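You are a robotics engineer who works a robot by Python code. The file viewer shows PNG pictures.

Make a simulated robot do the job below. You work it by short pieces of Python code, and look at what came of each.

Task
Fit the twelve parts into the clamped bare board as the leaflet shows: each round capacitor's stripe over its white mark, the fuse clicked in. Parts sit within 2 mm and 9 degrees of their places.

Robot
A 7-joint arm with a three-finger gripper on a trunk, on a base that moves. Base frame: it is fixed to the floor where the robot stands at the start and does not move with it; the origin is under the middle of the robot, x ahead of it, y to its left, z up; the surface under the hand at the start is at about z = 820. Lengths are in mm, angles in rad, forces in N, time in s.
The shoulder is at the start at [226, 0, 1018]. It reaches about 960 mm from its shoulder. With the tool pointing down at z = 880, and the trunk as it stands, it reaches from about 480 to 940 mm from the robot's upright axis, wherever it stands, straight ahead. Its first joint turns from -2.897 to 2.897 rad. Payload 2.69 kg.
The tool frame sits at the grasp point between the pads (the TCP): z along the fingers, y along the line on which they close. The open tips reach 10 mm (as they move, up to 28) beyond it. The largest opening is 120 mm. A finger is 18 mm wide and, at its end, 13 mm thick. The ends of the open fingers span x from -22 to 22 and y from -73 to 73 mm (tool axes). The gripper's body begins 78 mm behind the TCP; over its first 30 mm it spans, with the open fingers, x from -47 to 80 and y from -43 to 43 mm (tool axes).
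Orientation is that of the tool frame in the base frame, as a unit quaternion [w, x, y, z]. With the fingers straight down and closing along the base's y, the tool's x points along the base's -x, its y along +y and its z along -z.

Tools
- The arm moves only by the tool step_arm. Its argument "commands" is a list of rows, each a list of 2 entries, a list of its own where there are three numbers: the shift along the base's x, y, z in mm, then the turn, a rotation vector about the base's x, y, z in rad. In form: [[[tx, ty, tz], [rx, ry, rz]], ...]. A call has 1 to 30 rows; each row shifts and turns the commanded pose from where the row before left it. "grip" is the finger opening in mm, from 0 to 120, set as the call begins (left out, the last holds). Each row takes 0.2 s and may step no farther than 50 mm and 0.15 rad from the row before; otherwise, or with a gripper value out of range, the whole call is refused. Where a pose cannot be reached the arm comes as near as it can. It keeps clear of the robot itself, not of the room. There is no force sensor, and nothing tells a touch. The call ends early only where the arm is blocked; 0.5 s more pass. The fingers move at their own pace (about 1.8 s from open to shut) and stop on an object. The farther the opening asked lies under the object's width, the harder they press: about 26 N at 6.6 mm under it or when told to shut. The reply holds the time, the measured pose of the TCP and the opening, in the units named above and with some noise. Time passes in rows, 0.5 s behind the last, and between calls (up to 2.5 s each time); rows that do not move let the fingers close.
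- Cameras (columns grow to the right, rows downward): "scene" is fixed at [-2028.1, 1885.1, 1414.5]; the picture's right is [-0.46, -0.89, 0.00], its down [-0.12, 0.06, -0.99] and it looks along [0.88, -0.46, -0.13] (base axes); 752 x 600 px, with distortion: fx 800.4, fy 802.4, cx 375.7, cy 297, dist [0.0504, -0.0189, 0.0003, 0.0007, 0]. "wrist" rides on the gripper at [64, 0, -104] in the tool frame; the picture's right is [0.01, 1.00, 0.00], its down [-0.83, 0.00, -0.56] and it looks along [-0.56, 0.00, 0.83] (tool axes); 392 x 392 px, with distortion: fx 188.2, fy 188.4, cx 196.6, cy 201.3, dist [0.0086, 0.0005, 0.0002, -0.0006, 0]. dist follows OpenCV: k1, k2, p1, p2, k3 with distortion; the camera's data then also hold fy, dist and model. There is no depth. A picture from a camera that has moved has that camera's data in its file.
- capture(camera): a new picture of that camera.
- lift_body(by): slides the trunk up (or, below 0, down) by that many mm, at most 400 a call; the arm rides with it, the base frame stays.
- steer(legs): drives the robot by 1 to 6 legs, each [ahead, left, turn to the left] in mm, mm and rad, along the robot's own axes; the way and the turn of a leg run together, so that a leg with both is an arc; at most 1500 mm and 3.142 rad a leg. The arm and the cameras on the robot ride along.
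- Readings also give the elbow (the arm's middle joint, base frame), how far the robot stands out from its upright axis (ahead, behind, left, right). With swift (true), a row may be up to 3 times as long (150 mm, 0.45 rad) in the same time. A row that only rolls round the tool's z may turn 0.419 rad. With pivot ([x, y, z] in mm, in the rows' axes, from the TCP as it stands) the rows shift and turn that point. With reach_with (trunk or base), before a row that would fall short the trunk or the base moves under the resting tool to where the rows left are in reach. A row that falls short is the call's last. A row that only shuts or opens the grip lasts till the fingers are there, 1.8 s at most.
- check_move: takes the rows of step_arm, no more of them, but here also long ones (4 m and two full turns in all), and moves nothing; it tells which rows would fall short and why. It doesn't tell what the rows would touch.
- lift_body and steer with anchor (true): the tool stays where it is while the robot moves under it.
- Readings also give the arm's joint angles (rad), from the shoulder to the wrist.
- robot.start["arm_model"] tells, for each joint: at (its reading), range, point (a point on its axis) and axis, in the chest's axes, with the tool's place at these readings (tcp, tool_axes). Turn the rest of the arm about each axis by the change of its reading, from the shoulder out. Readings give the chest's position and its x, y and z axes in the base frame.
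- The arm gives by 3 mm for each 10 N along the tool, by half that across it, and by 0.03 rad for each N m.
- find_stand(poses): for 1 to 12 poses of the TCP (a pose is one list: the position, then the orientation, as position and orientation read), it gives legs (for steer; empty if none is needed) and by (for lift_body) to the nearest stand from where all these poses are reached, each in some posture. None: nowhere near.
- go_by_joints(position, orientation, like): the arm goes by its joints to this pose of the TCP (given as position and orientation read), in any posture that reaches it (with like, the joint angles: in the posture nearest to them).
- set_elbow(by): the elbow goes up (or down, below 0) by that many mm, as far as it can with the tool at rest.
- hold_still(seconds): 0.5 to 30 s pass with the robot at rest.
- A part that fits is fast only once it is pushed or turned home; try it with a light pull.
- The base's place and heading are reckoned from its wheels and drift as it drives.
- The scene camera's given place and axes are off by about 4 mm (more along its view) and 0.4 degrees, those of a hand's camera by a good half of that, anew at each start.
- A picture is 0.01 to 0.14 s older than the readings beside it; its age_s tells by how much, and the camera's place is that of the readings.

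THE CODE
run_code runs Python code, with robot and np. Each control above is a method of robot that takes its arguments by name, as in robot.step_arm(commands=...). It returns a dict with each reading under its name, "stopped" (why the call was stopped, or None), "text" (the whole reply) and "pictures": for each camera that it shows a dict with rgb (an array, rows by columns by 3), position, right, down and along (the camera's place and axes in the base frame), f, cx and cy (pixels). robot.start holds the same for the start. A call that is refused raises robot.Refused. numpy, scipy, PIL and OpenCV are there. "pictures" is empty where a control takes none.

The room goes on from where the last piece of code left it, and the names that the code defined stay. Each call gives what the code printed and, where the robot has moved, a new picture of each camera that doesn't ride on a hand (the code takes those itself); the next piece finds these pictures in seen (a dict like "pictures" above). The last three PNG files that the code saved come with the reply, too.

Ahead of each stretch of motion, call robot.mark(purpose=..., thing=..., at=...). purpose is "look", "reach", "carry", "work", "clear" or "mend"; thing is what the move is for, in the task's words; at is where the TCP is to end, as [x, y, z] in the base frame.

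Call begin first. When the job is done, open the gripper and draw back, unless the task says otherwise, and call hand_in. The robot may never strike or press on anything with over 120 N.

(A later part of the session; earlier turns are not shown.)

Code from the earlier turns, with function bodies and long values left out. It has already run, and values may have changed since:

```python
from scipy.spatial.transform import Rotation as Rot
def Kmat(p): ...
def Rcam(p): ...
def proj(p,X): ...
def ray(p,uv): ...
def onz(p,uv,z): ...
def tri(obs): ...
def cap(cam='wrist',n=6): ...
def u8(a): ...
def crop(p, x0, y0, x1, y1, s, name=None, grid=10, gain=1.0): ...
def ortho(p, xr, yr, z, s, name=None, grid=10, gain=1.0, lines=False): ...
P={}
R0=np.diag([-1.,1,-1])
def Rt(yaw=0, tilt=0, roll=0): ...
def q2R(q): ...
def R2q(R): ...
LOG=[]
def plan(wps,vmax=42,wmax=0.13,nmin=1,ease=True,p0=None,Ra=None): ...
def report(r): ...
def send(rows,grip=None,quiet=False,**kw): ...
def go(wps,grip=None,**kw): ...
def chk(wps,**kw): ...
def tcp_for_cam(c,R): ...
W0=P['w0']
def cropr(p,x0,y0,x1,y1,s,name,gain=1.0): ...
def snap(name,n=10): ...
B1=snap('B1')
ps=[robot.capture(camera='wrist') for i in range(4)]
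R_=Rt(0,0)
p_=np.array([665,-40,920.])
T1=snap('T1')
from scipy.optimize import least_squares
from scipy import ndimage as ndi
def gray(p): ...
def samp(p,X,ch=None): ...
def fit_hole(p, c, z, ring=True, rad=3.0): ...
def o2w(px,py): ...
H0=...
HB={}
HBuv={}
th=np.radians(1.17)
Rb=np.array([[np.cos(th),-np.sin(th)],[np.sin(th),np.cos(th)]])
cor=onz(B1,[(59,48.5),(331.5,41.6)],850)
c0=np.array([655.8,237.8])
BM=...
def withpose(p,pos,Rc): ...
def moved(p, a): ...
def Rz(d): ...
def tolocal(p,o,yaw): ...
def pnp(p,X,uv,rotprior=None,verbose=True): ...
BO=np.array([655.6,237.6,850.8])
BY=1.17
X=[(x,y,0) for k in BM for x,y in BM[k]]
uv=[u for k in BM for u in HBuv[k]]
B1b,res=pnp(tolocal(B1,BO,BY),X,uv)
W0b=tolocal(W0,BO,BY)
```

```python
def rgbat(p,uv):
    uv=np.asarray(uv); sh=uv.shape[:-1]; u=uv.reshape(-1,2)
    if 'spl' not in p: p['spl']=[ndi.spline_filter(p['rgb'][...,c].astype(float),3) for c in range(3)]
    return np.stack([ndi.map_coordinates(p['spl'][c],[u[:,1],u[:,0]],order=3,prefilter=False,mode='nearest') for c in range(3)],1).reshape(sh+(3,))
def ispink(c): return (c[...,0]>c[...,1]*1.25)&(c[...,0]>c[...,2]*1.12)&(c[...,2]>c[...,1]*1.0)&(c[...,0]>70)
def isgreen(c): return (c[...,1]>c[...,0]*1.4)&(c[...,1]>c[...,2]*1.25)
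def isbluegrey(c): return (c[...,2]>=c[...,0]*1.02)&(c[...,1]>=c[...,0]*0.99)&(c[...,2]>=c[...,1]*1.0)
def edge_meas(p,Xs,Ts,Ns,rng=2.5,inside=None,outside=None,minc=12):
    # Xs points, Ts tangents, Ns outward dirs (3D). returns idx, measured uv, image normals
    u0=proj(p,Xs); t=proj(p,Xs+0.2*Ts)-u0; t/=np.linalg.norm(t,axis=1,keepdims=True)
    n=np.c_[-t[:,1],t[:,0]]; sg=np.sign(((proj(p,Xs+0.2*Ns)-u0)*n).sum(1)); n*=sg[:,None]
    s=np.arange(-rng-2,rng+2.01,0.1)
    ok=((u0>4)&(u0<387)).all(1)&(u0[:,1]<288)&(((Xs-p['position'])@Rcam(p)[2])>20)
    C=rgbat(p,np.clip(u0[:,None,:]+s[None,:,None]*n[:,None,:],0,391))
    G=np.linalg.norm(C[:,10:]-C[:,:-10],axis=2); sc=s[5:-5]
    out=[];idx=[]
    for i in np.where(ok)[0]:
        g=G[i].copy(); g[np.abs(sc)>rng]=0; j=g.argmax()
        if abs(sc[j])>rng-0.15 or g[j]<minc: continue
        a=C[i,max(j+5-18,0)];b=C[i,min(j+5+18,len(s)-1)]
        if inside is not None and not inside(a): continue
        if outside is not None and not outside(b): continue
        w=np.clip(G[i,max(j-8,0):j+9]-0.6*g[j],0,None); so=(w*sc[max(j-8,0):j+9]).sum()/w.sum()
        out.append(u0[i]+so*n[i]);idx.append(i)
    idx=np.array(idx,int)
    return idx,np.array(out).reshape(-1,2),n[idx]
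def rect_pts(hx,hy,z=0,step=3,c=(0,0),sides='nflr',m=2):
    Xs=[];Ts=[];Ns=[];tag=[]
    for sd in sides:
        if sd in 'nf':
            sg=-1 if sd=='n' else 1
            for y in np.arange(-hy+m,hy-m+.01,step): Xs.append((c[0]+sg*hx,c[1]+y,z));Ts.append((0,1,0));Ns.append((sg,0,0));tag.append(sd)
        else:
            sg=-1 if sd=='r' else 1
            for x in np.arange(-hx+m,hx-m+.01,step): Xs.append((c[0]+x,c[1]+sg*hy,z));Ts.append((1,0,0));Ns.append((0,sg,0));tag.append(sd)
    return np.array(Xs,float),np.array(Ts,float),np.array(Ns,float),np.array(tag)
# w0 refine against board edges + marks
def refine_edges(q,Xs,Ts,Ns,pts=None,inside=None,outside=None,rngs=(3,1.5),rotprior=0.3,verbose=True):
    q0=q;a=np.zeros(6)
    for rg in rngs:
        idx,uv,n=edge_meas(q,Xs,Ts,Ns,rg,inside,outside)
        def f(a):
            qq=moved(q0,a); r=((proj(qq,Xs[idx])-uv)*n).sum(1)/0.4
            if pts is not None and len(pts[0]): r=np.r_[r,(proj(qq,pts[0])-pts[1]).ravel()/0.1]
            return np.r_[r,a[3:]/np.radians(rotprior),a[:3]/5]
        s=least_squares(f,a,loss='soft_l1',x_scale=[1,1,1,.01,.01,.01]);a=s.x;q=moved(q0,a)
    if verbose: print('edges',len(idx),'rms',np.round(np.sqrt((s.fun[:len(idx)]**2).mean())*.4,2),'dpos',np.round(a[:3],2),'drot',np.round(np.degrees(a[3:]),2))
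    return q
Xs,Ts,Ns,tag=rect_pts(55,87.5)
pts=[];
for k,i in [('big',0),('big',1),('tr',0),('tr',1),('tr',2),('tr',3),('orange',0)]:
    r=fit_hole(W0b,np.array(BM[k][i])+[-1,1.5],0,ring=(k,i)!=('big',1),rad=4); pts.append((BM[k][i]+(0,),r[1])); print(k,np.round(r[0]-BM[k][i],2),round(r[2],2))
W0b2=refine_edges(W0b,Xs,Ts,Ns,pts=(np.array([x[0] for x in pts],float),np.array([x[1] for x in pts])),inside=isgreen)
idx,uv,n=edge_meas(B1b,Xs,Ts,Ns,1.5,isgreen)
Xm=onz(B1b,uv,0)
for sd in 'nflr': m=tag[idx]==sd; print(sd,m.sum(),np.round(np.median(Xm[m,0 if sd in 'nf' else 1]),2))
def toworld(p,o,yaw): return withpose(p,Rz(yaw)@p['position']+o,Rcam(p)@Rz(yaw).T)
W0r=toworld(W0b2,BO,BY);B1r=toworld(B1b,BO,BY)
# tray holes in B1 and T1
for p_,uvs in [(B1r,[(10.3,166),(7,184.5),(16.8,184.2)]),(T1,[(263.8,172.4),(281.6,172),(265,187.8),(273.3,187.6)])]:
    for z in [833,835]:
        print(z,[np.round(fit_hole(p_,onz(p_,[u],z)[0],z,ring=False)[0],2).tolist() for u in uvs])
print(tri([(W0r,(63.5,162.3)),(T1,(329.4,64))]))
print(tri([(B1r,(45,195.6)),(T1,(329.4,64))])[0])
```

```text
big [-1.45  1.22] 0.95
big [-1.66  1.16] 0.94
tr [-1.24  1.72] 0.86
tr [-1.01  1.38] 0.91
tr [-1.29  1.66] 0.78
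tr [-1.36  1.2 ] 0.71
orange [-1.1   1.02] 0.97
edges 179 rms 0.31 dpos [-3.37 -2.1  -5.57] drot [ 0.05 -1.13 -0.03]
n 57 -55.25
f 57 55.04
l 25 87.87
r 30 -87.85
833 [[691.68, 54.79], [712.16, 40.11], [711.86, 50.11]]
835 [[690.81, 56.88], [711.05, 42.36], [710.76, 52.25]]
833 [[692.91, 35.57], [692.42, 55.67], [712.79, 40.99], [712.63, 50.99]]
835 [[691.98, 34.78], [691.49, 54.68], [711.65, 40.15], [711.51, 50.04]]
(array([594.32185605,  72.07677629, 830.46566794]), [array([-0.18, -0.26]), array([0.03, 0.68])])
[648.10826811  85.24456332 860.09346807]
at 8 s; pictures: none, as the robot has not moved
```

```python
TO=np.array([662.2,-34.0,834.5]);TY=1.2
T1t=tolocal(T1,TO,TY)
Xs_t,Ts_t,Ns_t,tag_t=rect_pts(65,105)
notpink=lambda c: ~ispink(c)
T1t=refine_edges(T1t,Xs_t,Ts_t,Ns_t,inside=ispink,outside=isbluegrey,rotprior=1)
idx,uv,n=edge_meas(T1t,Xs_t,Ts_t,Ns_t,1.5,ispink,isbluegrey)
Xm=onz(T1t,uv,0)
for sd in 'nflr': m=tag_t[idx]==sd; print(sd,m.sum(),np.round(np.median(Xm[m,0 if sd in 'nf' else 1]),2))
print([np.round(fit_hole(T1t,onz(T1t,[u],0)[0],0,ring=False)[0],2).tolist() for u in [(263.8,172.4),(281.6,172),(265,187.8),(273.3,187.6)]])
print(T1t['position'])
# top-centre pixels of parts -> where the ray meets the vertical over the grid place
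tops={'term':((116.2,106.3),(-40,-75)),'blueA':((240.9,104.4),(-40,25)),'blueB':((178.1,153.2),(0,-25)),'big':((235.8,155.3),(0,25)),'blueC':((287.2,150.8),(0,75)),'orange':((181.2,186.6),(40,-25)),'hdr':((231.2,184.4),(40,25)),'fuse':((137,186.4),(40,-75)),'cm':((125.6,154.4),(0,-75)),'tor':((299.5,100),(-40,75))}
for k,(u,g) in tops.items():
    d=ray(T1t,u)[0];c=T1t['position']; t=((np.array(g)-c[:2])@d[:2])/(d[:2]@d[:2]); print(k,np.round(c+t*d,2))
ortho(T1t,(-70,70),(-110,110),0,7,'a.png',lines=True,gain=1.3)
```

```text
edges 92 rms 0.31 dpos [ 5.5  -1.16  0.69] drot [ 0.2   1.38 -0.14]
n 18 -65.08
f 29 65.28
l 26 104.86
r 19 -104.95
[[31.9, 67.18], [31.92, 87.05], [51.4, 71.89], [51.48, 81.73]]
[-55.14017205  -7.38787658 194.89479331]
term [-38.87 -74.73  16.25]
blueA [-40.68  25.3   42.35]
blueB [  0.12 -24.62  23.77]
big [-0.88 26.41 36.04]
blueC [-0.33 75.22 25.37]
orange [ 40.01 -24.93  14.16]
hdr [38.46 28.96 14.47]
fuse [ 40.72 -73.96  10.18]
cm [  1.   -74.16  21.35]
tor [-41.09  75.19  25.43]
at 8 s; pictures: a.png
```

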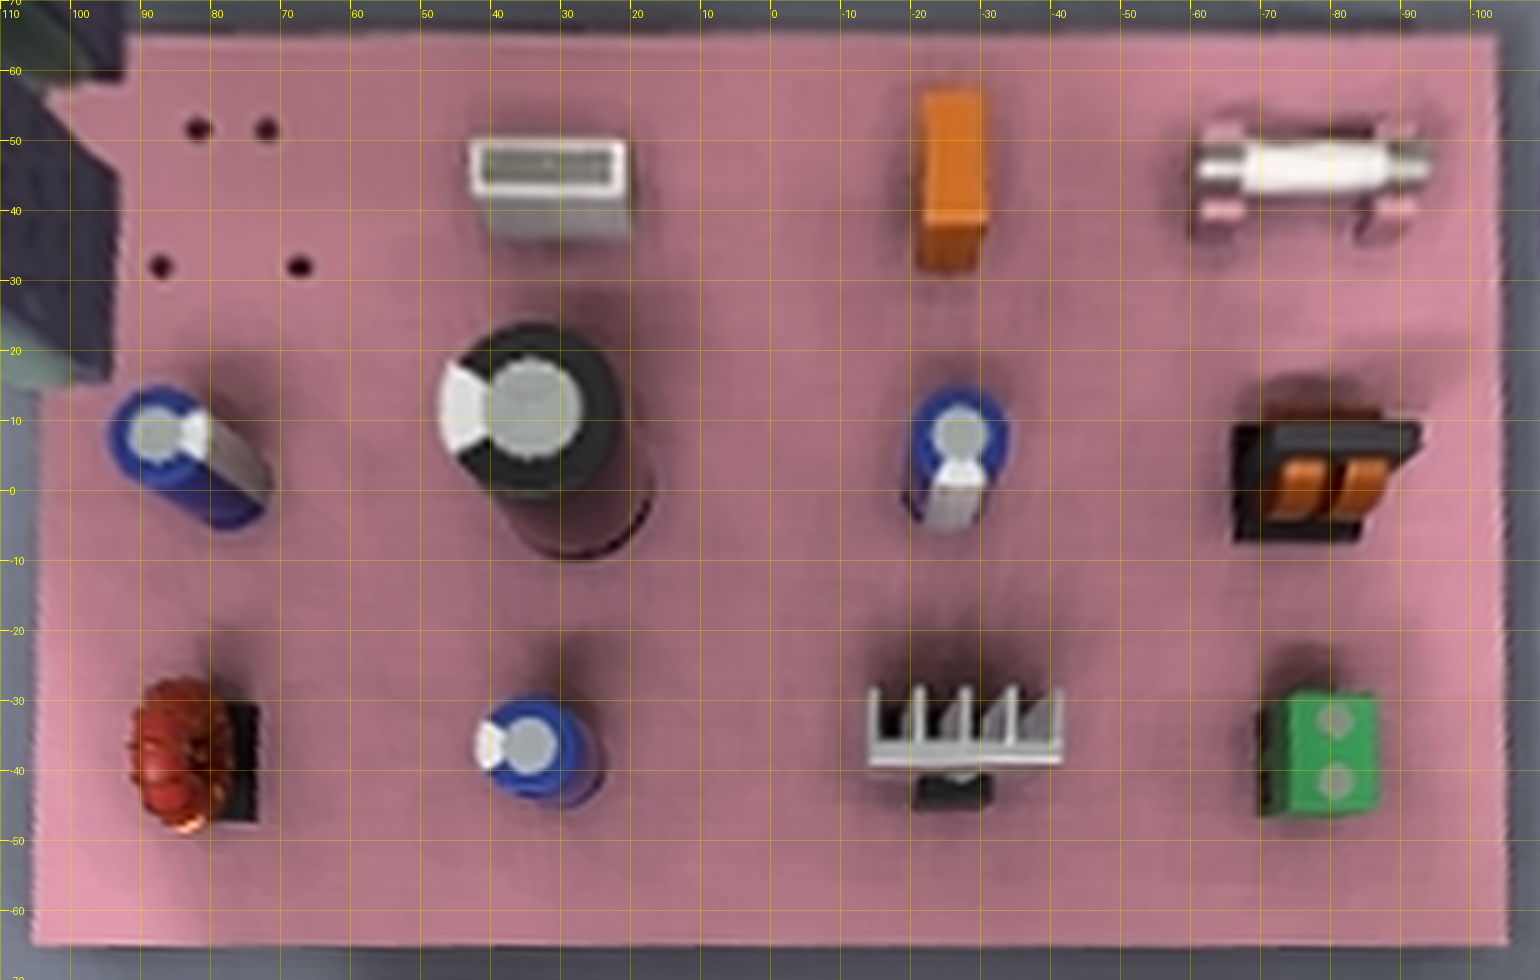

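```python
T1t0=moved(tolocal(T1,TO,TY),np.r_[0,0,0,np.radians([0.06,-0.22,0])])
huv=np.array([fit_hole(T1t0,onz(T1t0,[u],0)[0],0,ring=False)[1] for u in [(263.8,172.4),(281.6,172),(265,187.8),(273.3,187.6)]])
pat=np.array([(-10,-10,0),(-10,10,0),(10,-5,0),(10,5,0)],float)
a=np.r_[np.zeros(6),65.5,104,40,78]
for rg in (3,1.5):
    Xs,Ts,Ns,tg=rect_pts(a[6],a[7],step=2); idx,uv,n=edge_meas(moved(T1t0,a),Xs,Ts,Ns,rg,ispink,isbluegrey); h0=a[6:8].copy()
    def f(a):
        q=moved(T1t0,a); X=Xs[idx]*np.r_[a[6:8]/h0,1]
        return np.r_[((proj(q,X)-uv)*n).sum(1)/0.3,(proj(q,pat+np.r_[a[8:10],0])-huv).ravel()/0.08,a[3:5]/np.radians(0.2)]
    s=least_squares(f,a,loss='soft_l1');a=s.x
print(np.round(a[:3],2),np.round(np.degrees(a[3:6]),2),np.round(a[6:],2),len(idx),np.round(s.fun[-10:],2),s.fun[:-10].std()*.3)
T1t=moved(T1t0,a);print(T1t['position'])
# left edge/near edge in w0 and B1 give height cross-check
for z in (832,833,834,835,836):
    print(z,onz(T1,[(329.4,64)],z)[0],onz(W0,[(63.5,162.3)],z)[0], fit_hole(B1r,onz(B1r,[(10.3,166)],z)[0],z,ring=False)[0],onz(T1,huv[1:2],z)[0])
ortho(T1t,(-70,70),(-110,110),0,7,'a.png',lines=True,gain=1.3)
```

```text
[-0.51 -1.02  0.02] [ 0.12  0.1  -0.12] [ 65.97 104.95  41.71  77.9 ] 131 [-0.19 -0.09 -0.55 -0.1   0.12  0.61  0.72 -0.33  0.61  0.49] 0.12179879436159598
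[-61.15242477  -7.2494276  194.21575492]
832 [593.91751357  70.98740909 832.        ] [592.69618207  72.71457994 832.        ] [692.11337957  53.75427098] [692.88147332  56.17036302 832.        ]
833 [593.95707883  70.41553614 833.        ] [592.28627143  73.45562001 833.        ] [691.67809801  54.79447199] [692.41791728  55.67381822 833.        ]
834 [593.99664409  69.84366319 834.        ] [591.87636079  74.19666007 834.        ] [691.24277525  55.83552122] [691.95436124  55.17727341 834.        ]
835 [594.03620935  69.27179024 835.        ] [591.46645015  74.93770013 835.        ] [690.80744536  56.87656845] [691.4908052   54.68072861 835.        ]
836 [594.0757746   68.69991729 836.        ] [591.05653951  75.67874019 836.        ] [690.3721132  57.9176178] [691.02724916  54.1841838  836.        ]
at 8 s; pictures: a.png
```

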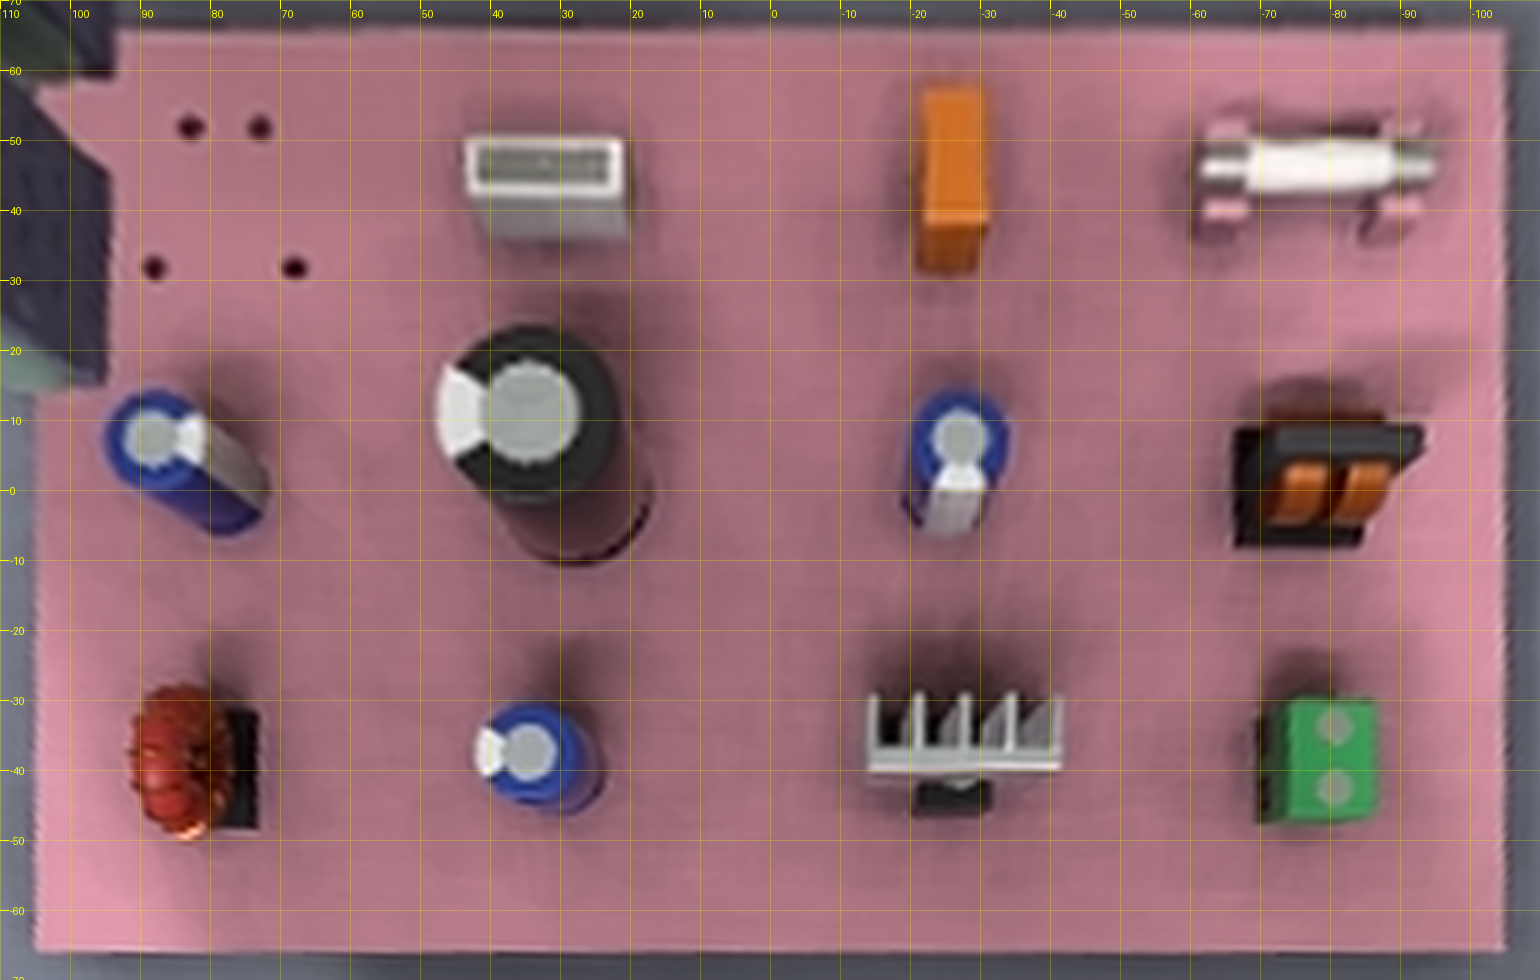

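```python
crop(B1,265,145,325,225,15,'a.png',grid=5,gain=1.8); crop(B1,70,160,130,215,15,'b.png',grid=5,gain=1.8)
# nominal hand-eye
for k in ['L1','L2','B1','T1']:
    pass
for q,(cp,cR,rd) in zip([P['L1'],P['L2'],B1,T1],LOG):
    Rm=q2R(rd['orientation']); 
    print(np.round(Rm.T@(q['position']-np.array(rd['position'])),1),np.round(Rcam(q)@Rm,4).tolist())
    print('  vs cmd',np.round(cR.T@(q['position']-cp),1),np.round(Rcam(q)@cR,4).tolist())
print(np.round(R0.T@(W0['position']-np.array(robot.start['position'])),1),np.round(Rcam(W0)@q2R(robot.start['orientation']),4).tolist())
```

```text
[  62.1   -0.3 -105.9] [[0.0048, 1.0, -0.0014], [-0.8316, 0.0032, -0.5554], [-0.5554, 0.0038, 0.8316]]
  vs cmd [  60.6   -1.2 -106.5] [[0.0058, 1.0, 0.0033], [-0.8335, 0.0066, -0.5524], [-0.5525, 0.0004, 0.8335]]
[  62.6   -0.8 -103.7] [[0.0058, 1.0, 0.0032], [-0.8312, 0.0066, -0.556], [-0.556, 0.0005, 0.8312]]
  vs cmd [  64.3   -1.4 -105.5] [[0.0042, 1.0, 0.0036], [-0.8309, 0.0056, -0.5564], [-0.5564, -0.0007, 0.8309]]
[  64.3   -1.6 -105.3] [[0.0035, 1.0, 0.0029], [-0.8305, 0.0045, -0.5571], [-0.5571, -0.0005, 0.8305]]
  vs cmd [  64.1   -0.6 -105.3] [[0.0015, 1.0, -0.0031], [-0.8305, -0.0005, -0.5571], [-0.5571, 0.0034, 0.8305]]
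[  62.9   -1.7 -105.9] [[0.0049, 1.0, 0.0031], [-0.8319, 0.0058, -0.5549], [-0.5549, 0.0002, 0.8319]]
  vs cmd [  63.3   -1.5 -108.7] [[0.0029, 1.0, -0.0029], [-0.8319, 0.0008, -0.5549], [-0.5549, 0.0041, 0.8319]]
[  63.6    1.2 -105.6] [[0.0036, 1.0, -0.0007], [-0.8298, 0.0026, -0.5581], [-0.5581, 0.0025, 0.8298]]
at 8 s; pictures: a.png, b.png
```

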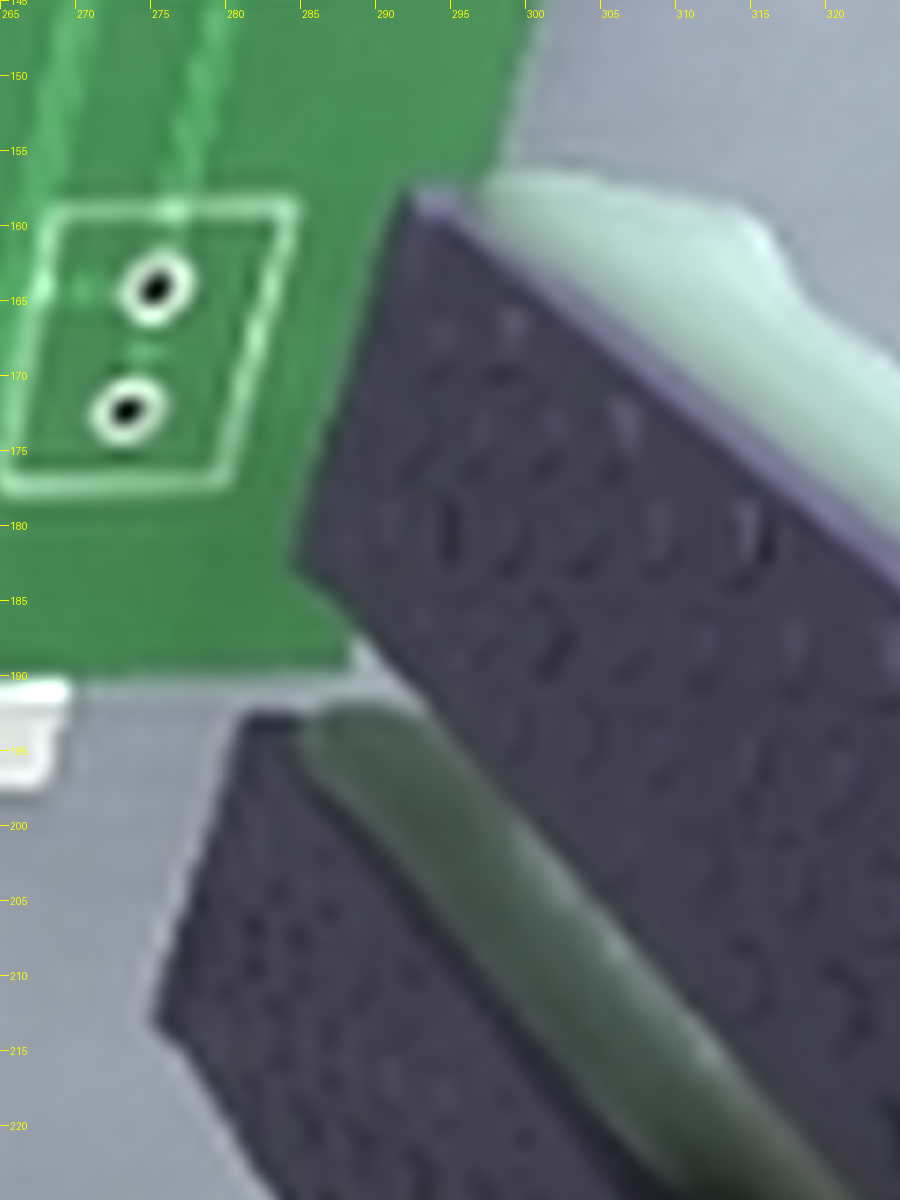

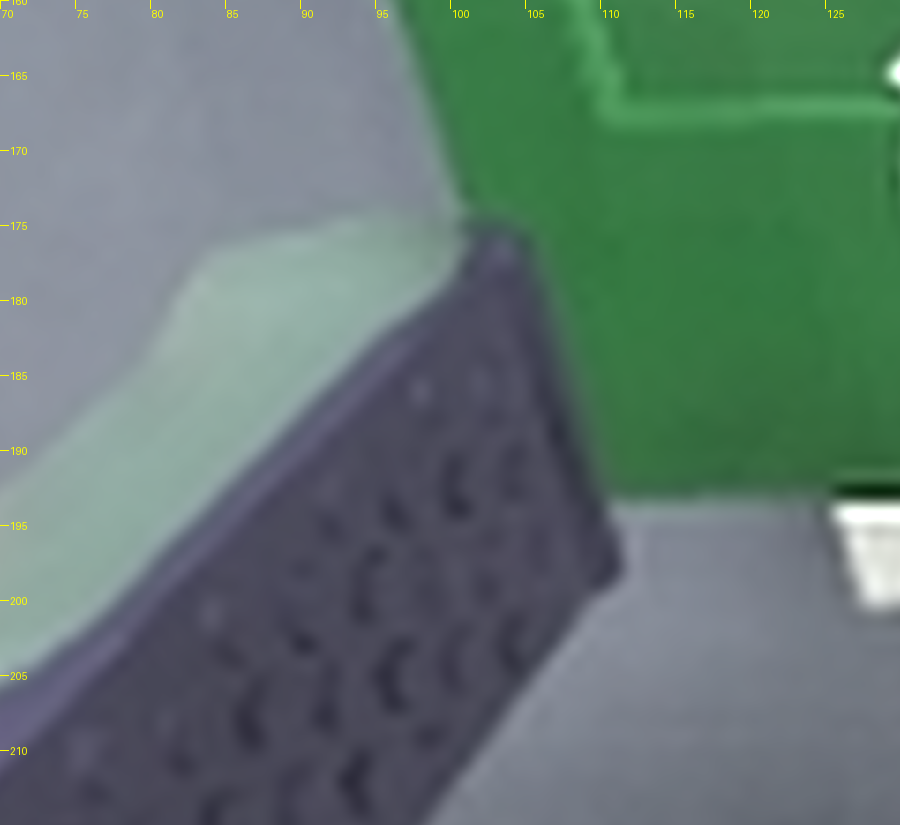

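```python
Rct=np.array([[0.0048,1,0.0025],[-0.8312,0.0052,-0.556],[-0.556,0.0006,0.8312]]);u_,s_,v_=np.linalg.svd(Rct);Rct=u_@v_
camT=withpose(B1,[64,0,-104.],Rct)
FX=[(22,60,10),(4,60,10),(-4,60,10),(-22,60,10),(9,-60,10),(-9,-60,10)];FU=[(291.7,157.5),(284.6,183),(281.3,192.6),(275.2,213),(105,175),(111.5,198.3)]
qq,res=pnp(camT,FX,FU,rotprior=0.1);print(qq['position'],np.round(res,2))
for u in FU: print(np.round(onz(qq,[u],10),2))
def T2W(v): return Rz(TY)@np.array(v,float)+TO
def B2W(v): return Rz(BY)@np.array(v,float)+BO
print(T2W((40.3,-25,14)))
```

```text
pnp n 6 rms 0.229 dpos [0.3  0.49 0.84] drot [-0.04 -0.01 -0.01]
[  64.30209826    0.49089701 -103.15516225] [[ 0.24 -0.27]
 [-0.31 -0.18]
 [-0.03  0.34]
 [-0.02  0.39]
 [-0.06  0.17]
 [ 0.17 -0.21]]
[[21.83 59.9  10.  ]]
[[ 3.87 60.25 10.  ]]
[[-3.72 59.95 10.  ]]
[[-21.64  59.93  10.  ]]
[[  9.12 -59.93  10.  ]]
[[ -9.18 -60.16  10.  ]]
[703.01472204 -58.15053757 848.5       ]
at 8 s; pictures: none, as the robot has not moved
```

```python
R_=Rt(1.2); p_=np.array([703,-58.2,897.])
robot.mark(purpose='reach',thing='orange film capacitor',at=[703,-58.2,867.])
r=go([(p_,R_)],grip=22,nmin=6)
T2=snap('T2')
crop(T2,0,0,392,300,4,'a.png',grid=20,gain=1.3)
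crop(T2,150,130,250,230,12,'b.png',grid=5,gain=1.5)
print({k:T2[k] for k in ['position','right','down','along']})
```

```text
t 9.4 pos [703.4, -57.1, 897.4] err [0.4 1.1 0.4] rot err deg [-0.    0.11 -0.05] gap 22.4 stop None
  q [-0.826, 1.819, 1.463, 1.831, -1.84, -1.609, -1.042] elbow [485.1, 234.6, 1110.3] base [1.3, -1.2, -0.001] chest [126.1, 1.2, 1018.3]
{'position': array([ 639.6,  -58.4, 1002.5]), 'right': array([-0.024 ,  0.9997, -0.0016]), 'down': array([0.8322, 0.0209, 0.5542]), 'along': array([ 0.554 ,  0.012 , -0.8324])}
at 9 s; pictures: scene, a.png, b.png
```

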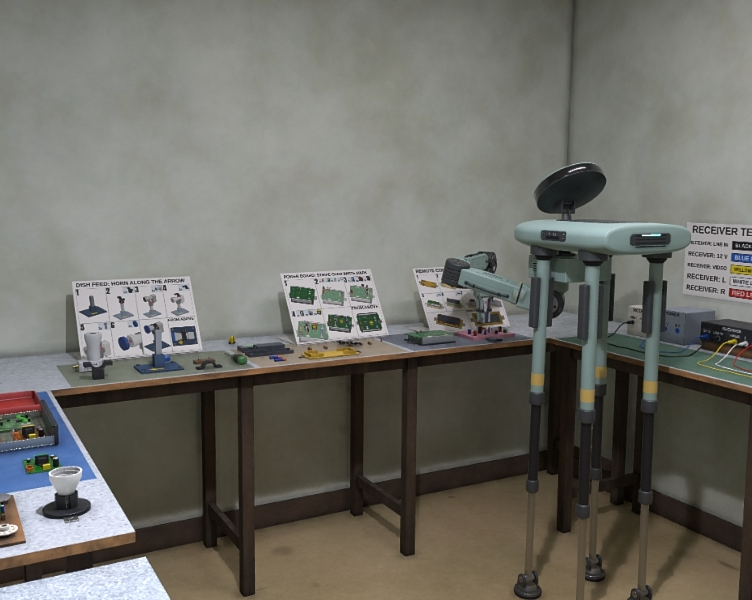

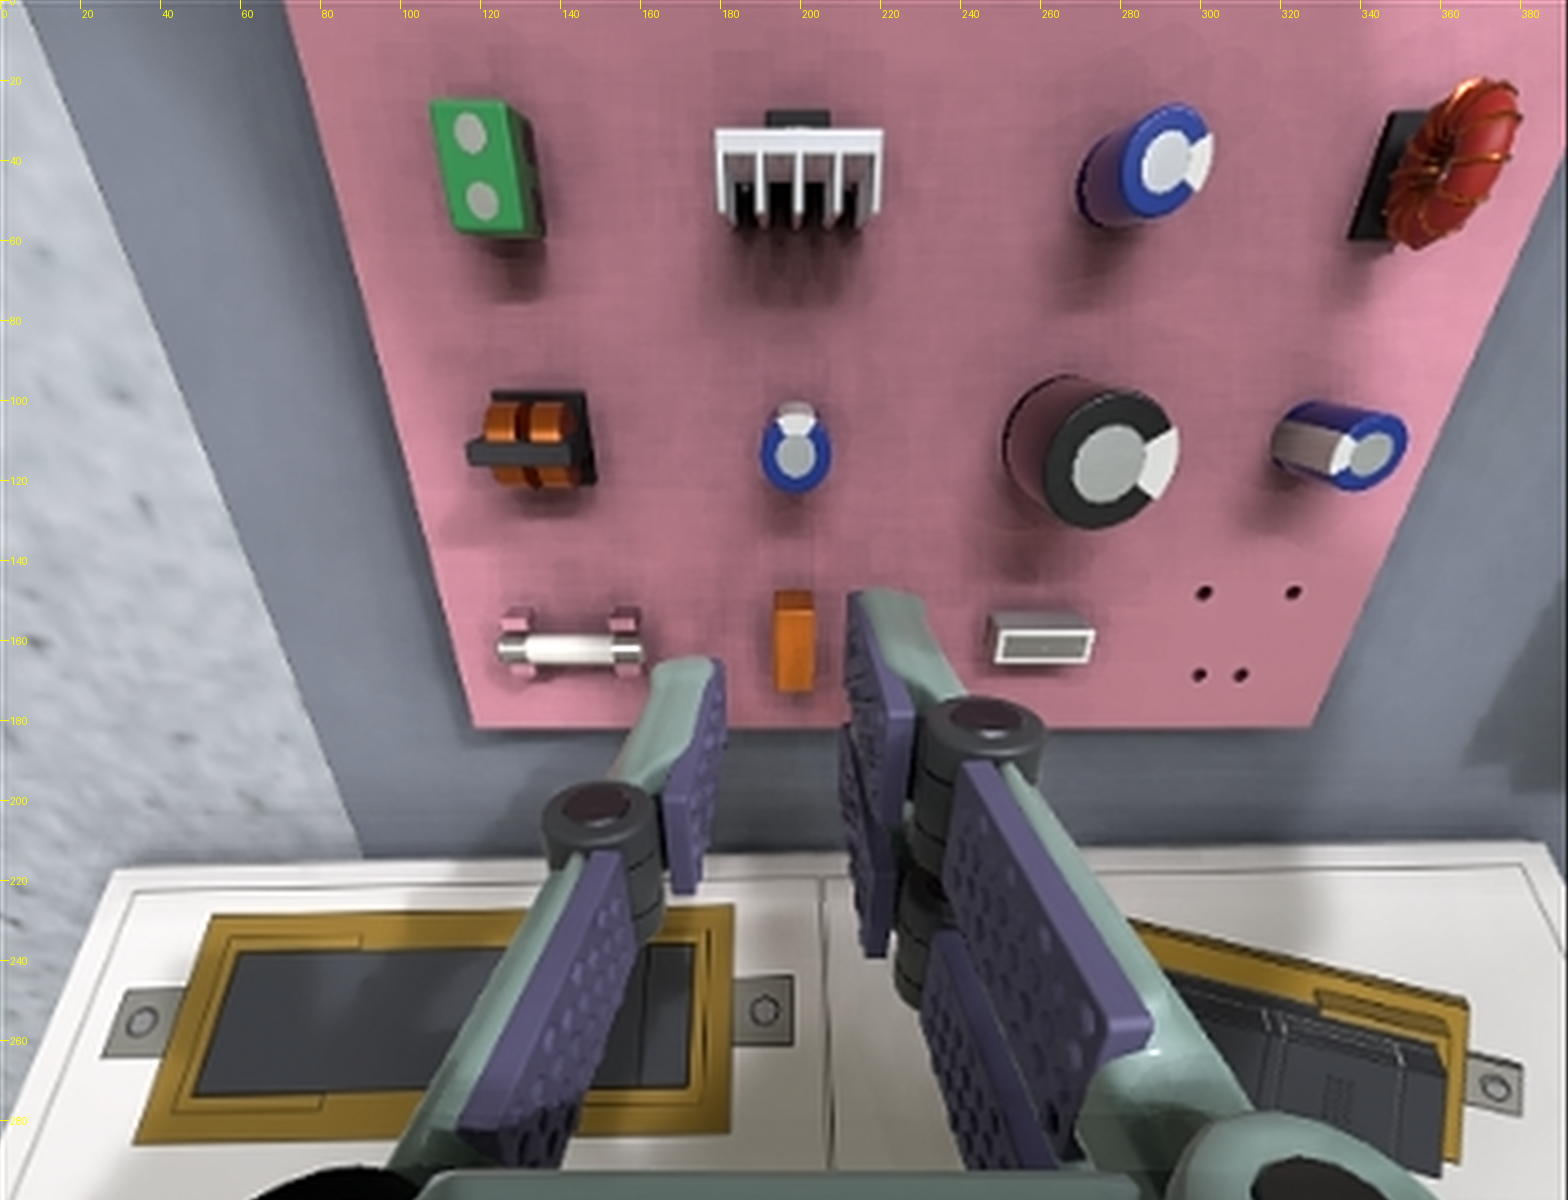

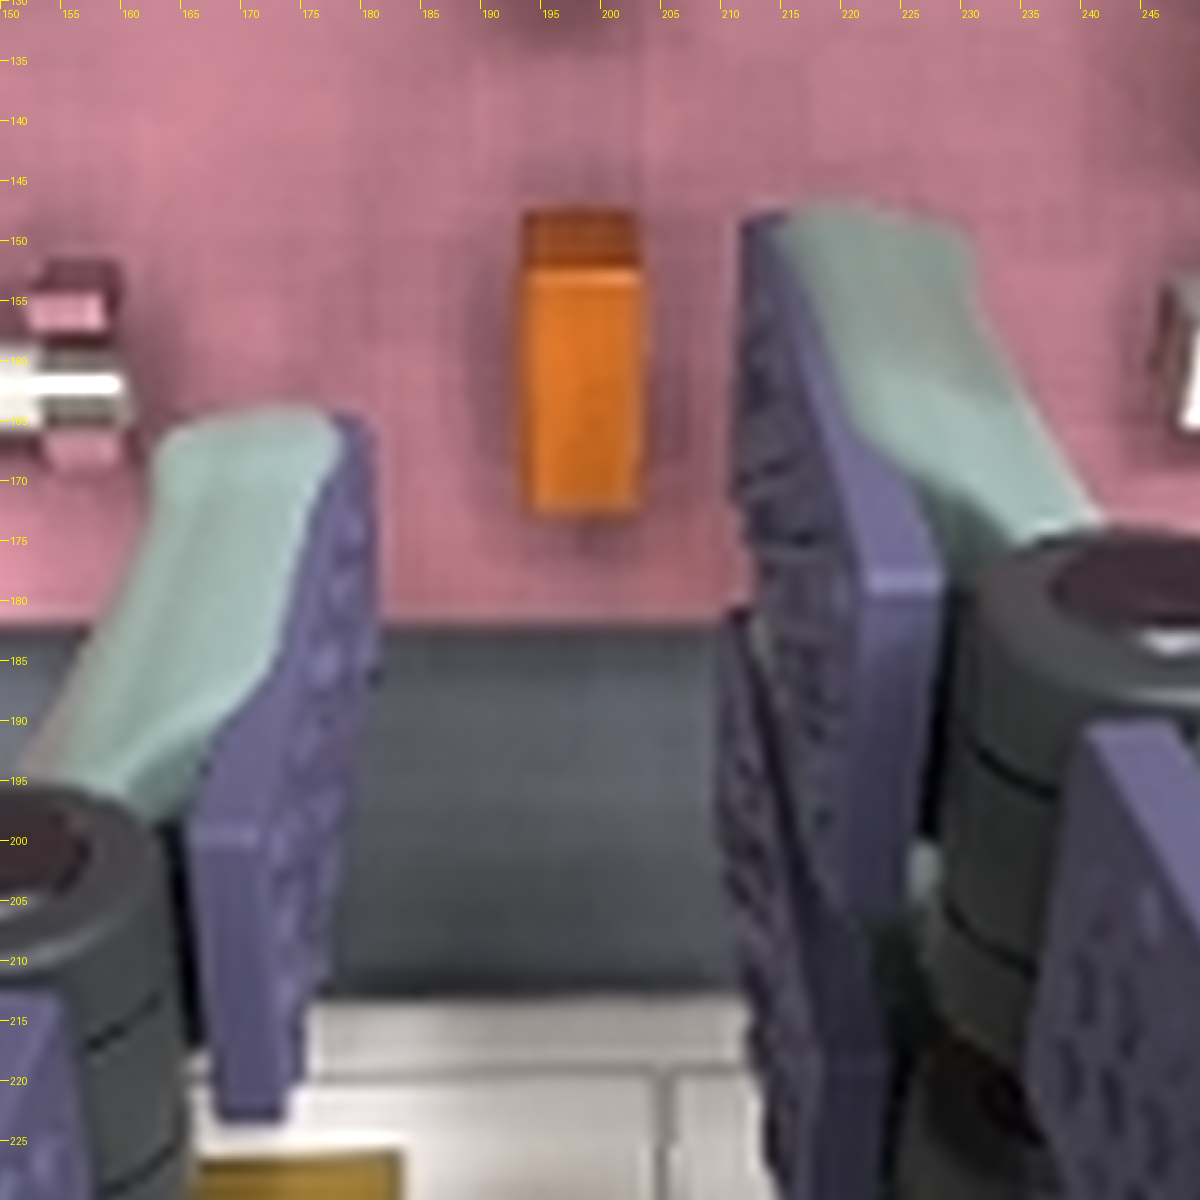

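```python
camT=qq
def onplane(p,uv,ax,val):
    d=ray(p,uv); t=(val-p['position'][ax])/d[:,ax]; return p['position']+d*t[:,None]
for u,x in [((211.7,147.7),21.8),((210.5,180.6),-3.7),((180.3,164.6),9.1),((181.8,187),-9.1)]: print(np.round(onplane(camT,[u],0,x),2))
Xs_t,Ts_t,Ns_t,tag_t=rect_pts(65.97,104.95,step=2)
THoles=[tuple(x) for x in pat+np.r_[a[8:10],0]]
TPts=[]  # (xyz, radius) discs
def fit_disc(p,c,R,rad=None,dark=False):
    c=np.array(c,float); rad=rad or R+1.3
    uv0=proj(p,c)[0]; w=int(rad*2.6)+3
    U,V=np.meshgrid(np.arange(int(uv0[0])-w,int(uv0[0])+w+1),np.arange(int(uv0[1])-w,int(uv0[1])+w+1))
    uv=np.c_[U.ravel(),V.ravel()]; uv=uv[(uv>=0).all(1)&(uv<392).all(1)]
    if len(uv)<10: return None
    X=onz(p,uv,c[2])[:,:2]; m=np.linalg.norm(X-c[:2],axis=1)<rad
    X=X[m]; val=p['rgb'][uv[m,1],uv[m,0]].astype(float)
    if len(X)<10: return None
    from scipy.special import erf
    def f(a,wt,ret=False):
        r=np.linalg.norm(X-a[:2],axis=1); A=np.c_[np.ones(len(r)),0.5*(1-erf((r-a[3])/(abs(a[2])+1e-3)))]
        w=np.linalg.lstsq(A*wt[:,None],val*wt[:,None],rcond=None)[0]; e=A@w-val
        return (w,e) if ret else (e*wt[:,None]).ravel()
    g=val.mean(1); inner=np.median(g[np.linalg.norm(X-c[:2],axis=1)<R*0.6]) if R>1.5 else 999
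    white=g>inner*1.1+3
    wt=np.ones(len(X))
    if white.sum()>3 and R>3:
        ang=np.arctan2(*(X-c[:2]).T[::-1]); m0=np.angle(np.exp(1j*ang[white]).mean())
        wt[(np.abs(np.angle(np.exp(1j*(ang-m0))))<np.radians(50))&(np.linalg.norm(X-c[:2],axis=1)>R*0.55)]=0
    s=least_squares(f,[c[0],c[1],0.5,R],args=(wt,)); w,e=f(s.x,wt,True)
    return s.x[:2],proj(p,[s.x[0],s.x[1],c[2]])[0],1-(e[wt>0]**2).mean()/val[wt>0].var(0).mean(),s.x[3]
def loc_tray(p,verbose=True,q=None):
    q=tolocal(p,TO,TY) if q is None else q
    q=refine_edges(q,Xs_t,Ts_t,Ns_t,inside=ispink,outside=isbluegrey,rngs=(4,2),rotprior=0.15,verbose=False)
    Xp=[];Up=[]
    for h in THoles:
        u=proj(q,h)[0]
        if not((u>5).all() and u[0]<386 and u[1]<285): continue
        r=fit_hole(q,h,0,ring=False,rad=2.6)
        if r and r[2]>0.85 and r[3][1]<-30 and np.linalg.norm(r[0]-h[:2])<1.5: Xp.append(h);Up.append(r[1])
    nh=len(Xp)
    for c,R in TPts:
        u=proj(q,c)[0]
        if not((u>12).all() and u[0]<380 and u[1]<280): continue
        r=fit_disc(q,c,R)
        if r and r[2]>0.9 and abs(r[3]-R)<0.3 and np.linalg.norm(r[0]-c[:2])<1.5: Xp.append(c);Up.append(r[1])
    q0=tolocal(p,TO,TY)
    q=refine_edges(q,Xs_t,Ts_t,Ns_t,pts=(np.array(Xp,float),np.array(Up)),inside=ispink,outside=isbluegrey,rngs=(1.5,),rotprior=0.3,verbose=False)
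    if verbose: print('tray: holes',nh,'discs',len(Xp)-nh,'res',np.round(np.sqrt(((proj(q,Xp)-np.array(Up))**2).mean()),2) if Xp else None,'dpos',np.round(q['position']-q0['position'],2),'drot',np.round(np.degrees(Rot.from_matrix(Rcam(q).T@Rcam(q0)).as_rotvec()),2))
    return q
T2t=loc_tray(T2)
D0={'blueA':((240.9,104.4),(290,40.3),3.5),'blueB':((178.1,153.2),(199,113.7),3.5),'big':((235.8,155.3),(277.4,115.5),6),'blueC':((287.2,150.8),(342.7,113),3.5),'t1':((115,101.3),(117.6,33),2.2),'t2':((117.5,111.6),(120.6,50),2.2)}
DC={}
for k,(u1,u2,R) in D0.items():
    X,r=tri([(T1t,u1),(T2t,u2)])
    for it in range(2):
        r1=fit_disc(T1t,X,R);r2=fit_disc(T2t,X,R);R=(r1[3]+r2[3])/2
        X,r=tri([(T1t,r1[1]),(T2t,r2[1])])
    DC[k]=(X,R); print(k,np.round(X,2),r,np.round([r1[2],r2[2],r1[3],r2[3]],2))
for nm,u1,u2 in [('or top near',(180.6,179.6),(198.5,152.6)),('or top far',(182,194.1),(198.7,173)),('or bottom',(181.4,173.5),(198.4,147.5)),('hdr',(231.2,184.4),(261.2,161.6)),('fuse',(137,186.4),(142.4,162.4)),('cm',(125.6,154.4),(129.5,113.2))]:
    X,r=tri([(T1t,u1),(T2t,u2)]);print(nm,np.round(X,2),r)
crop(T2,110,135,180,185,20,'a.png',grid=5,gain=1.2);crop(T2,235,140,290,180,20,'b.png',grid=5,gain=1.2)
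```

```text
[[21.8  11.15 28.53]]
[[-3.7  11.41 27.52]]
[[  9.1  -11.58  28.23]]
[[ -9.1  -11.08  26.76]]
tray: holes 4 discs 0 res 0.04 dpos [ 0.31 -3.27  0.57] drot [ 0.25 -0.01 -0.1 ]
blueA [-39.98  30.11  21.2 ] [array([0.07, 0.06]), array([-0.09, -0.09])] [0.98 0.5  3.59 3.6 ]
blueB [  0.14 -25.06  20.43] [array([-0.04, -0.02]), array([0.05, 0.03])] [0.98 0.98 3.69 3.59]
big [ 0.09 28.05 29.72] [array([-0.02, -0.02]), array([0.03, 0.03])] [0.98 0.99 6.1  6.04]
blueC [1.000e-02 7.804e+01 2.094e+01] [array([0.01, 0.01]), array([-0.01, -0.01])] [0.97 0.97 3.62 3.59]
t1 [-43.92 -75.28  14.33] [array([-0.02, -0.  ]), array([0.03, 0.01])] [0.95 0.98 2.36 2.29]
t2 [-35.81 -74.98  15.21] [array([-0.03, -0.01]), array([0.03, 0.01])] [0.83 0.97 2.39 2.38]
or top near [ 30.58 -25.05  15.27] [array([-0.07, -0.05]), array([0.08, 0.06])]
or top far [ 50.11 -24.82  13.04] [array([0.03, 0.03]), array([-0.04, -0.04])]
or bottom [ 31.45 -25.1   -1.2 ] [array([0.07, 0.05]), array([-0.09, -0.07])]
hdr [39.94 30.15 11.32] [array([0.05, 0.06]), array([-0.06, -0.07])]
fuse [ 42.97 -76.08   5.91] [array([0.04, 0.01]), array([-0.05, -0.02])]
cm [ -0.31 -74.41  21.69] [array([-0.16, -0.03]), array([0.21, 0.06])]
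at 9 s; pictures: a.png, b.png
```

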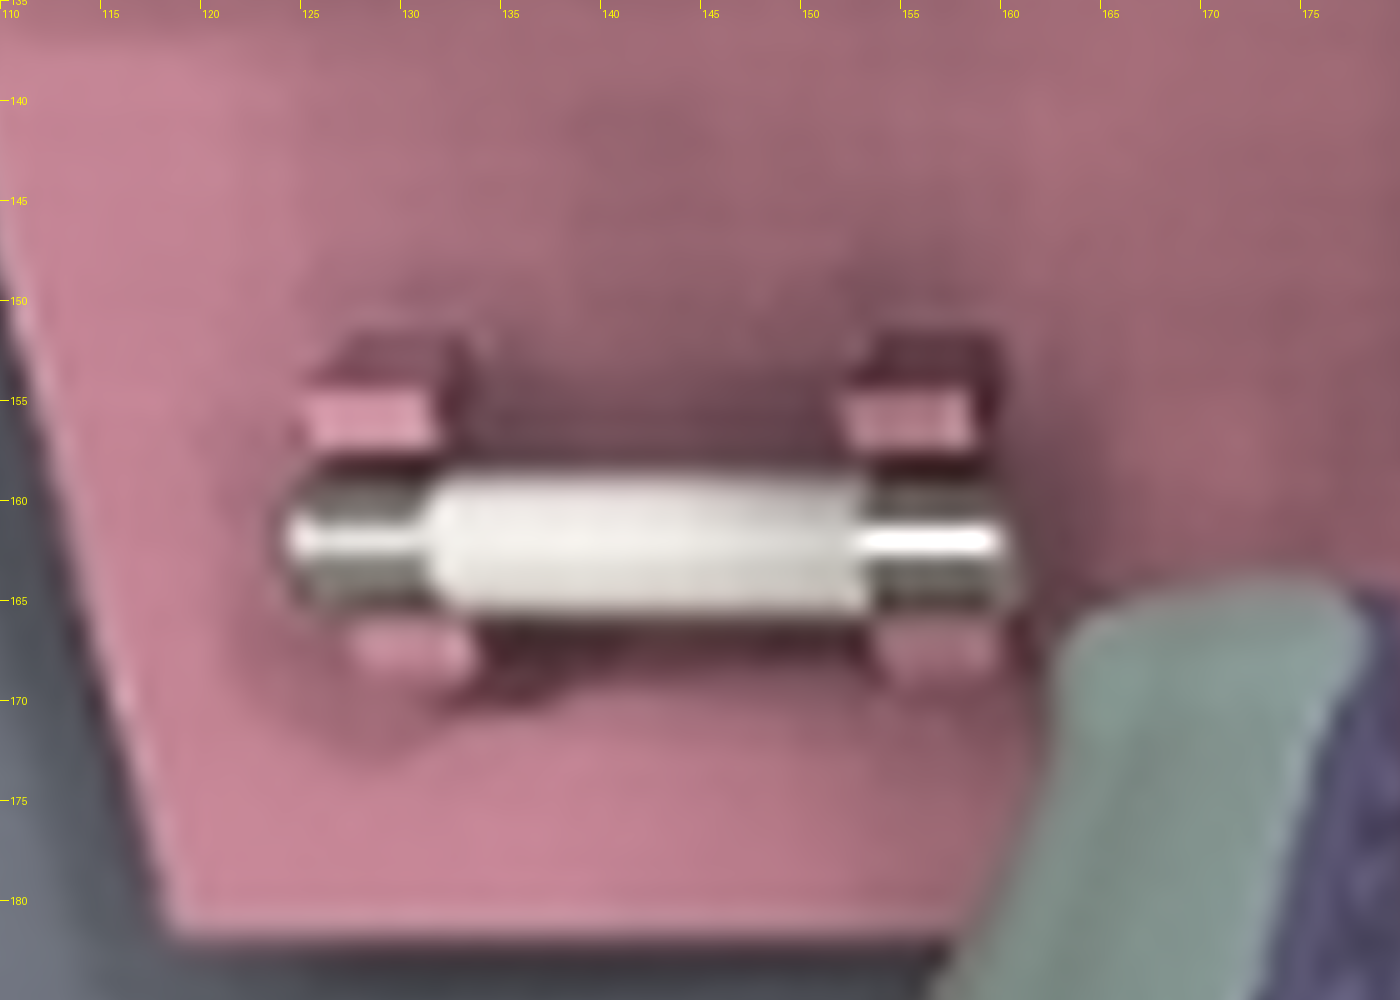

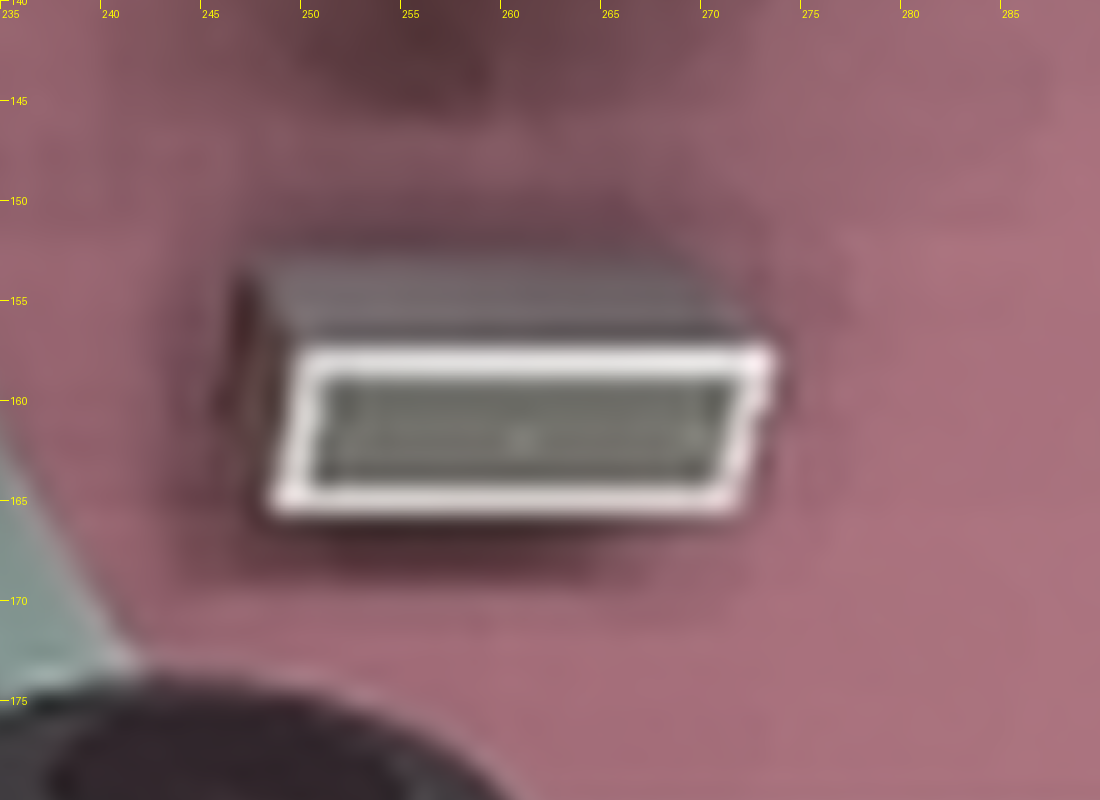

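```python
TD={'blueA':((-40,30.05,21),3.6),'blueB':((0.05,-25.0,21),3.6),'big':((0.05,28.03,30),6.05),'blueC':((0,78.02,21),3.6),'t1':((-43.95,-75.1,14.8),2.3),'t2':((-35.9,-75.1,14.8),2.3)}
TPts=[(np.array(v[0]),v[1]) for v in TD.values()]
def toolpose(q):
    R=Rcam(q).T@Rcam(camT); return q['position']-R@camT['position'],R
def show_tool(q,name=''):
    p,R=toolpose(q); e=Rot.from_matrix(R@R0.T).as_euler('xyz',degrees=True)
    print(name,'tool',np.round(p,2),'tip',np.round(p+28*R[:,2],2),'rx,ry,yaw',np.round(e,2)); return p,R
def cmd_for(q,frame_yaw,p_des,R_des):
    # commanded pose that brings the tool (measured in picture q, local frame) to p_des,R_des
    p,R=toolpose(q); Z=Rz(frame_yaw)
    return q['cmd_p']+Z@(np.array(p_des,float)-p), Z@(R_des@R.T)@Z.T@q['cmd_R']
T2t=loc_tray(T2); show_tool(T2t)
T1t=loc_tray(T1); show_tool(T1t); print(Rz(TY).T@(T1['cmd_p']-TO),Rz(TY).T@(T2['cmd_p']-TO))
show_tool(B1b);print(Rz(BY).T@(B1['cmd_p']-BO))
```

```text
tray: holes 4 discs 5 res 0.03 dpos [ 0.32 -3.    0.66] drot [ 0.18 -0.   -0.13]
 tool [ 41.28 -27.34  65.36] tip [ 41.22 -27.25  37.36] rx,ry,yaw [ 0.18  0.13 -0.22]
tray: holes 4 discs 5 res 0.03 dpos [-0.43 -1.06  0.06] drot [ 0.19 -0.1  -0.11]
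 tool [ 3.25 -8.55 91.12] tip [ 3.26 -8.33 63.12] rx,ry,yaw [ 0.46 -0.02 -1.42]
[ 2.67373139 -6.05732288 85.5       ] [ 40.28424532 -25.04914327  62.5       ]
 tool [24.64 -1.07 54.58] tip [24.78 -0.9  26.58] rx,ry,yaw [ 0.34 -0.28 -1.44]
[24.40308046 -0.09830536 52.2       ]
at 9 s; pictures: none, as the robot has not moved
```

```python
pc,Rc=cmd_for(T2t,TY,(40,-25,31.3),Rt(0))
robot.mark(purpose='reach',thing='orange film capacitor',at=[float(x) for x in pc])
r=go([(pc,Rc)],vmax=14)
G=snap('or_pre');Gt=loc_tray(G);show_tool(Gt)
crop(G,130,120,260,230,10,'a.png',grid=5,gain=1.4)
```

```text
t 10.5 pos [701.7, -52.7, 862.9] err [ 0.   3.2 -0. ] rot err deg [0.07 0.25 0.18] gap 22.4 stop None
  q [-0.836, 1.77, 1.508, 1.866, -1.78, -1.571, -1.063] elbow [489.2, 237.8, 1093.0] base [1.3, -1.2, -0.001] chest [126.1, 1.2, 1018.3]
tray: holes 4 discs 6 res 0.06 dpos [ 1.08 -3.28  1.59] drot [ 0.1  -0.05 -0.03]
 tool [ 39.94 -24.41  31.93] tip [ 39.94 -24.36   3.93] rx,ry,yaw [0.1  0.   0.23]
at 11 s; pictures: scene, a.png
```

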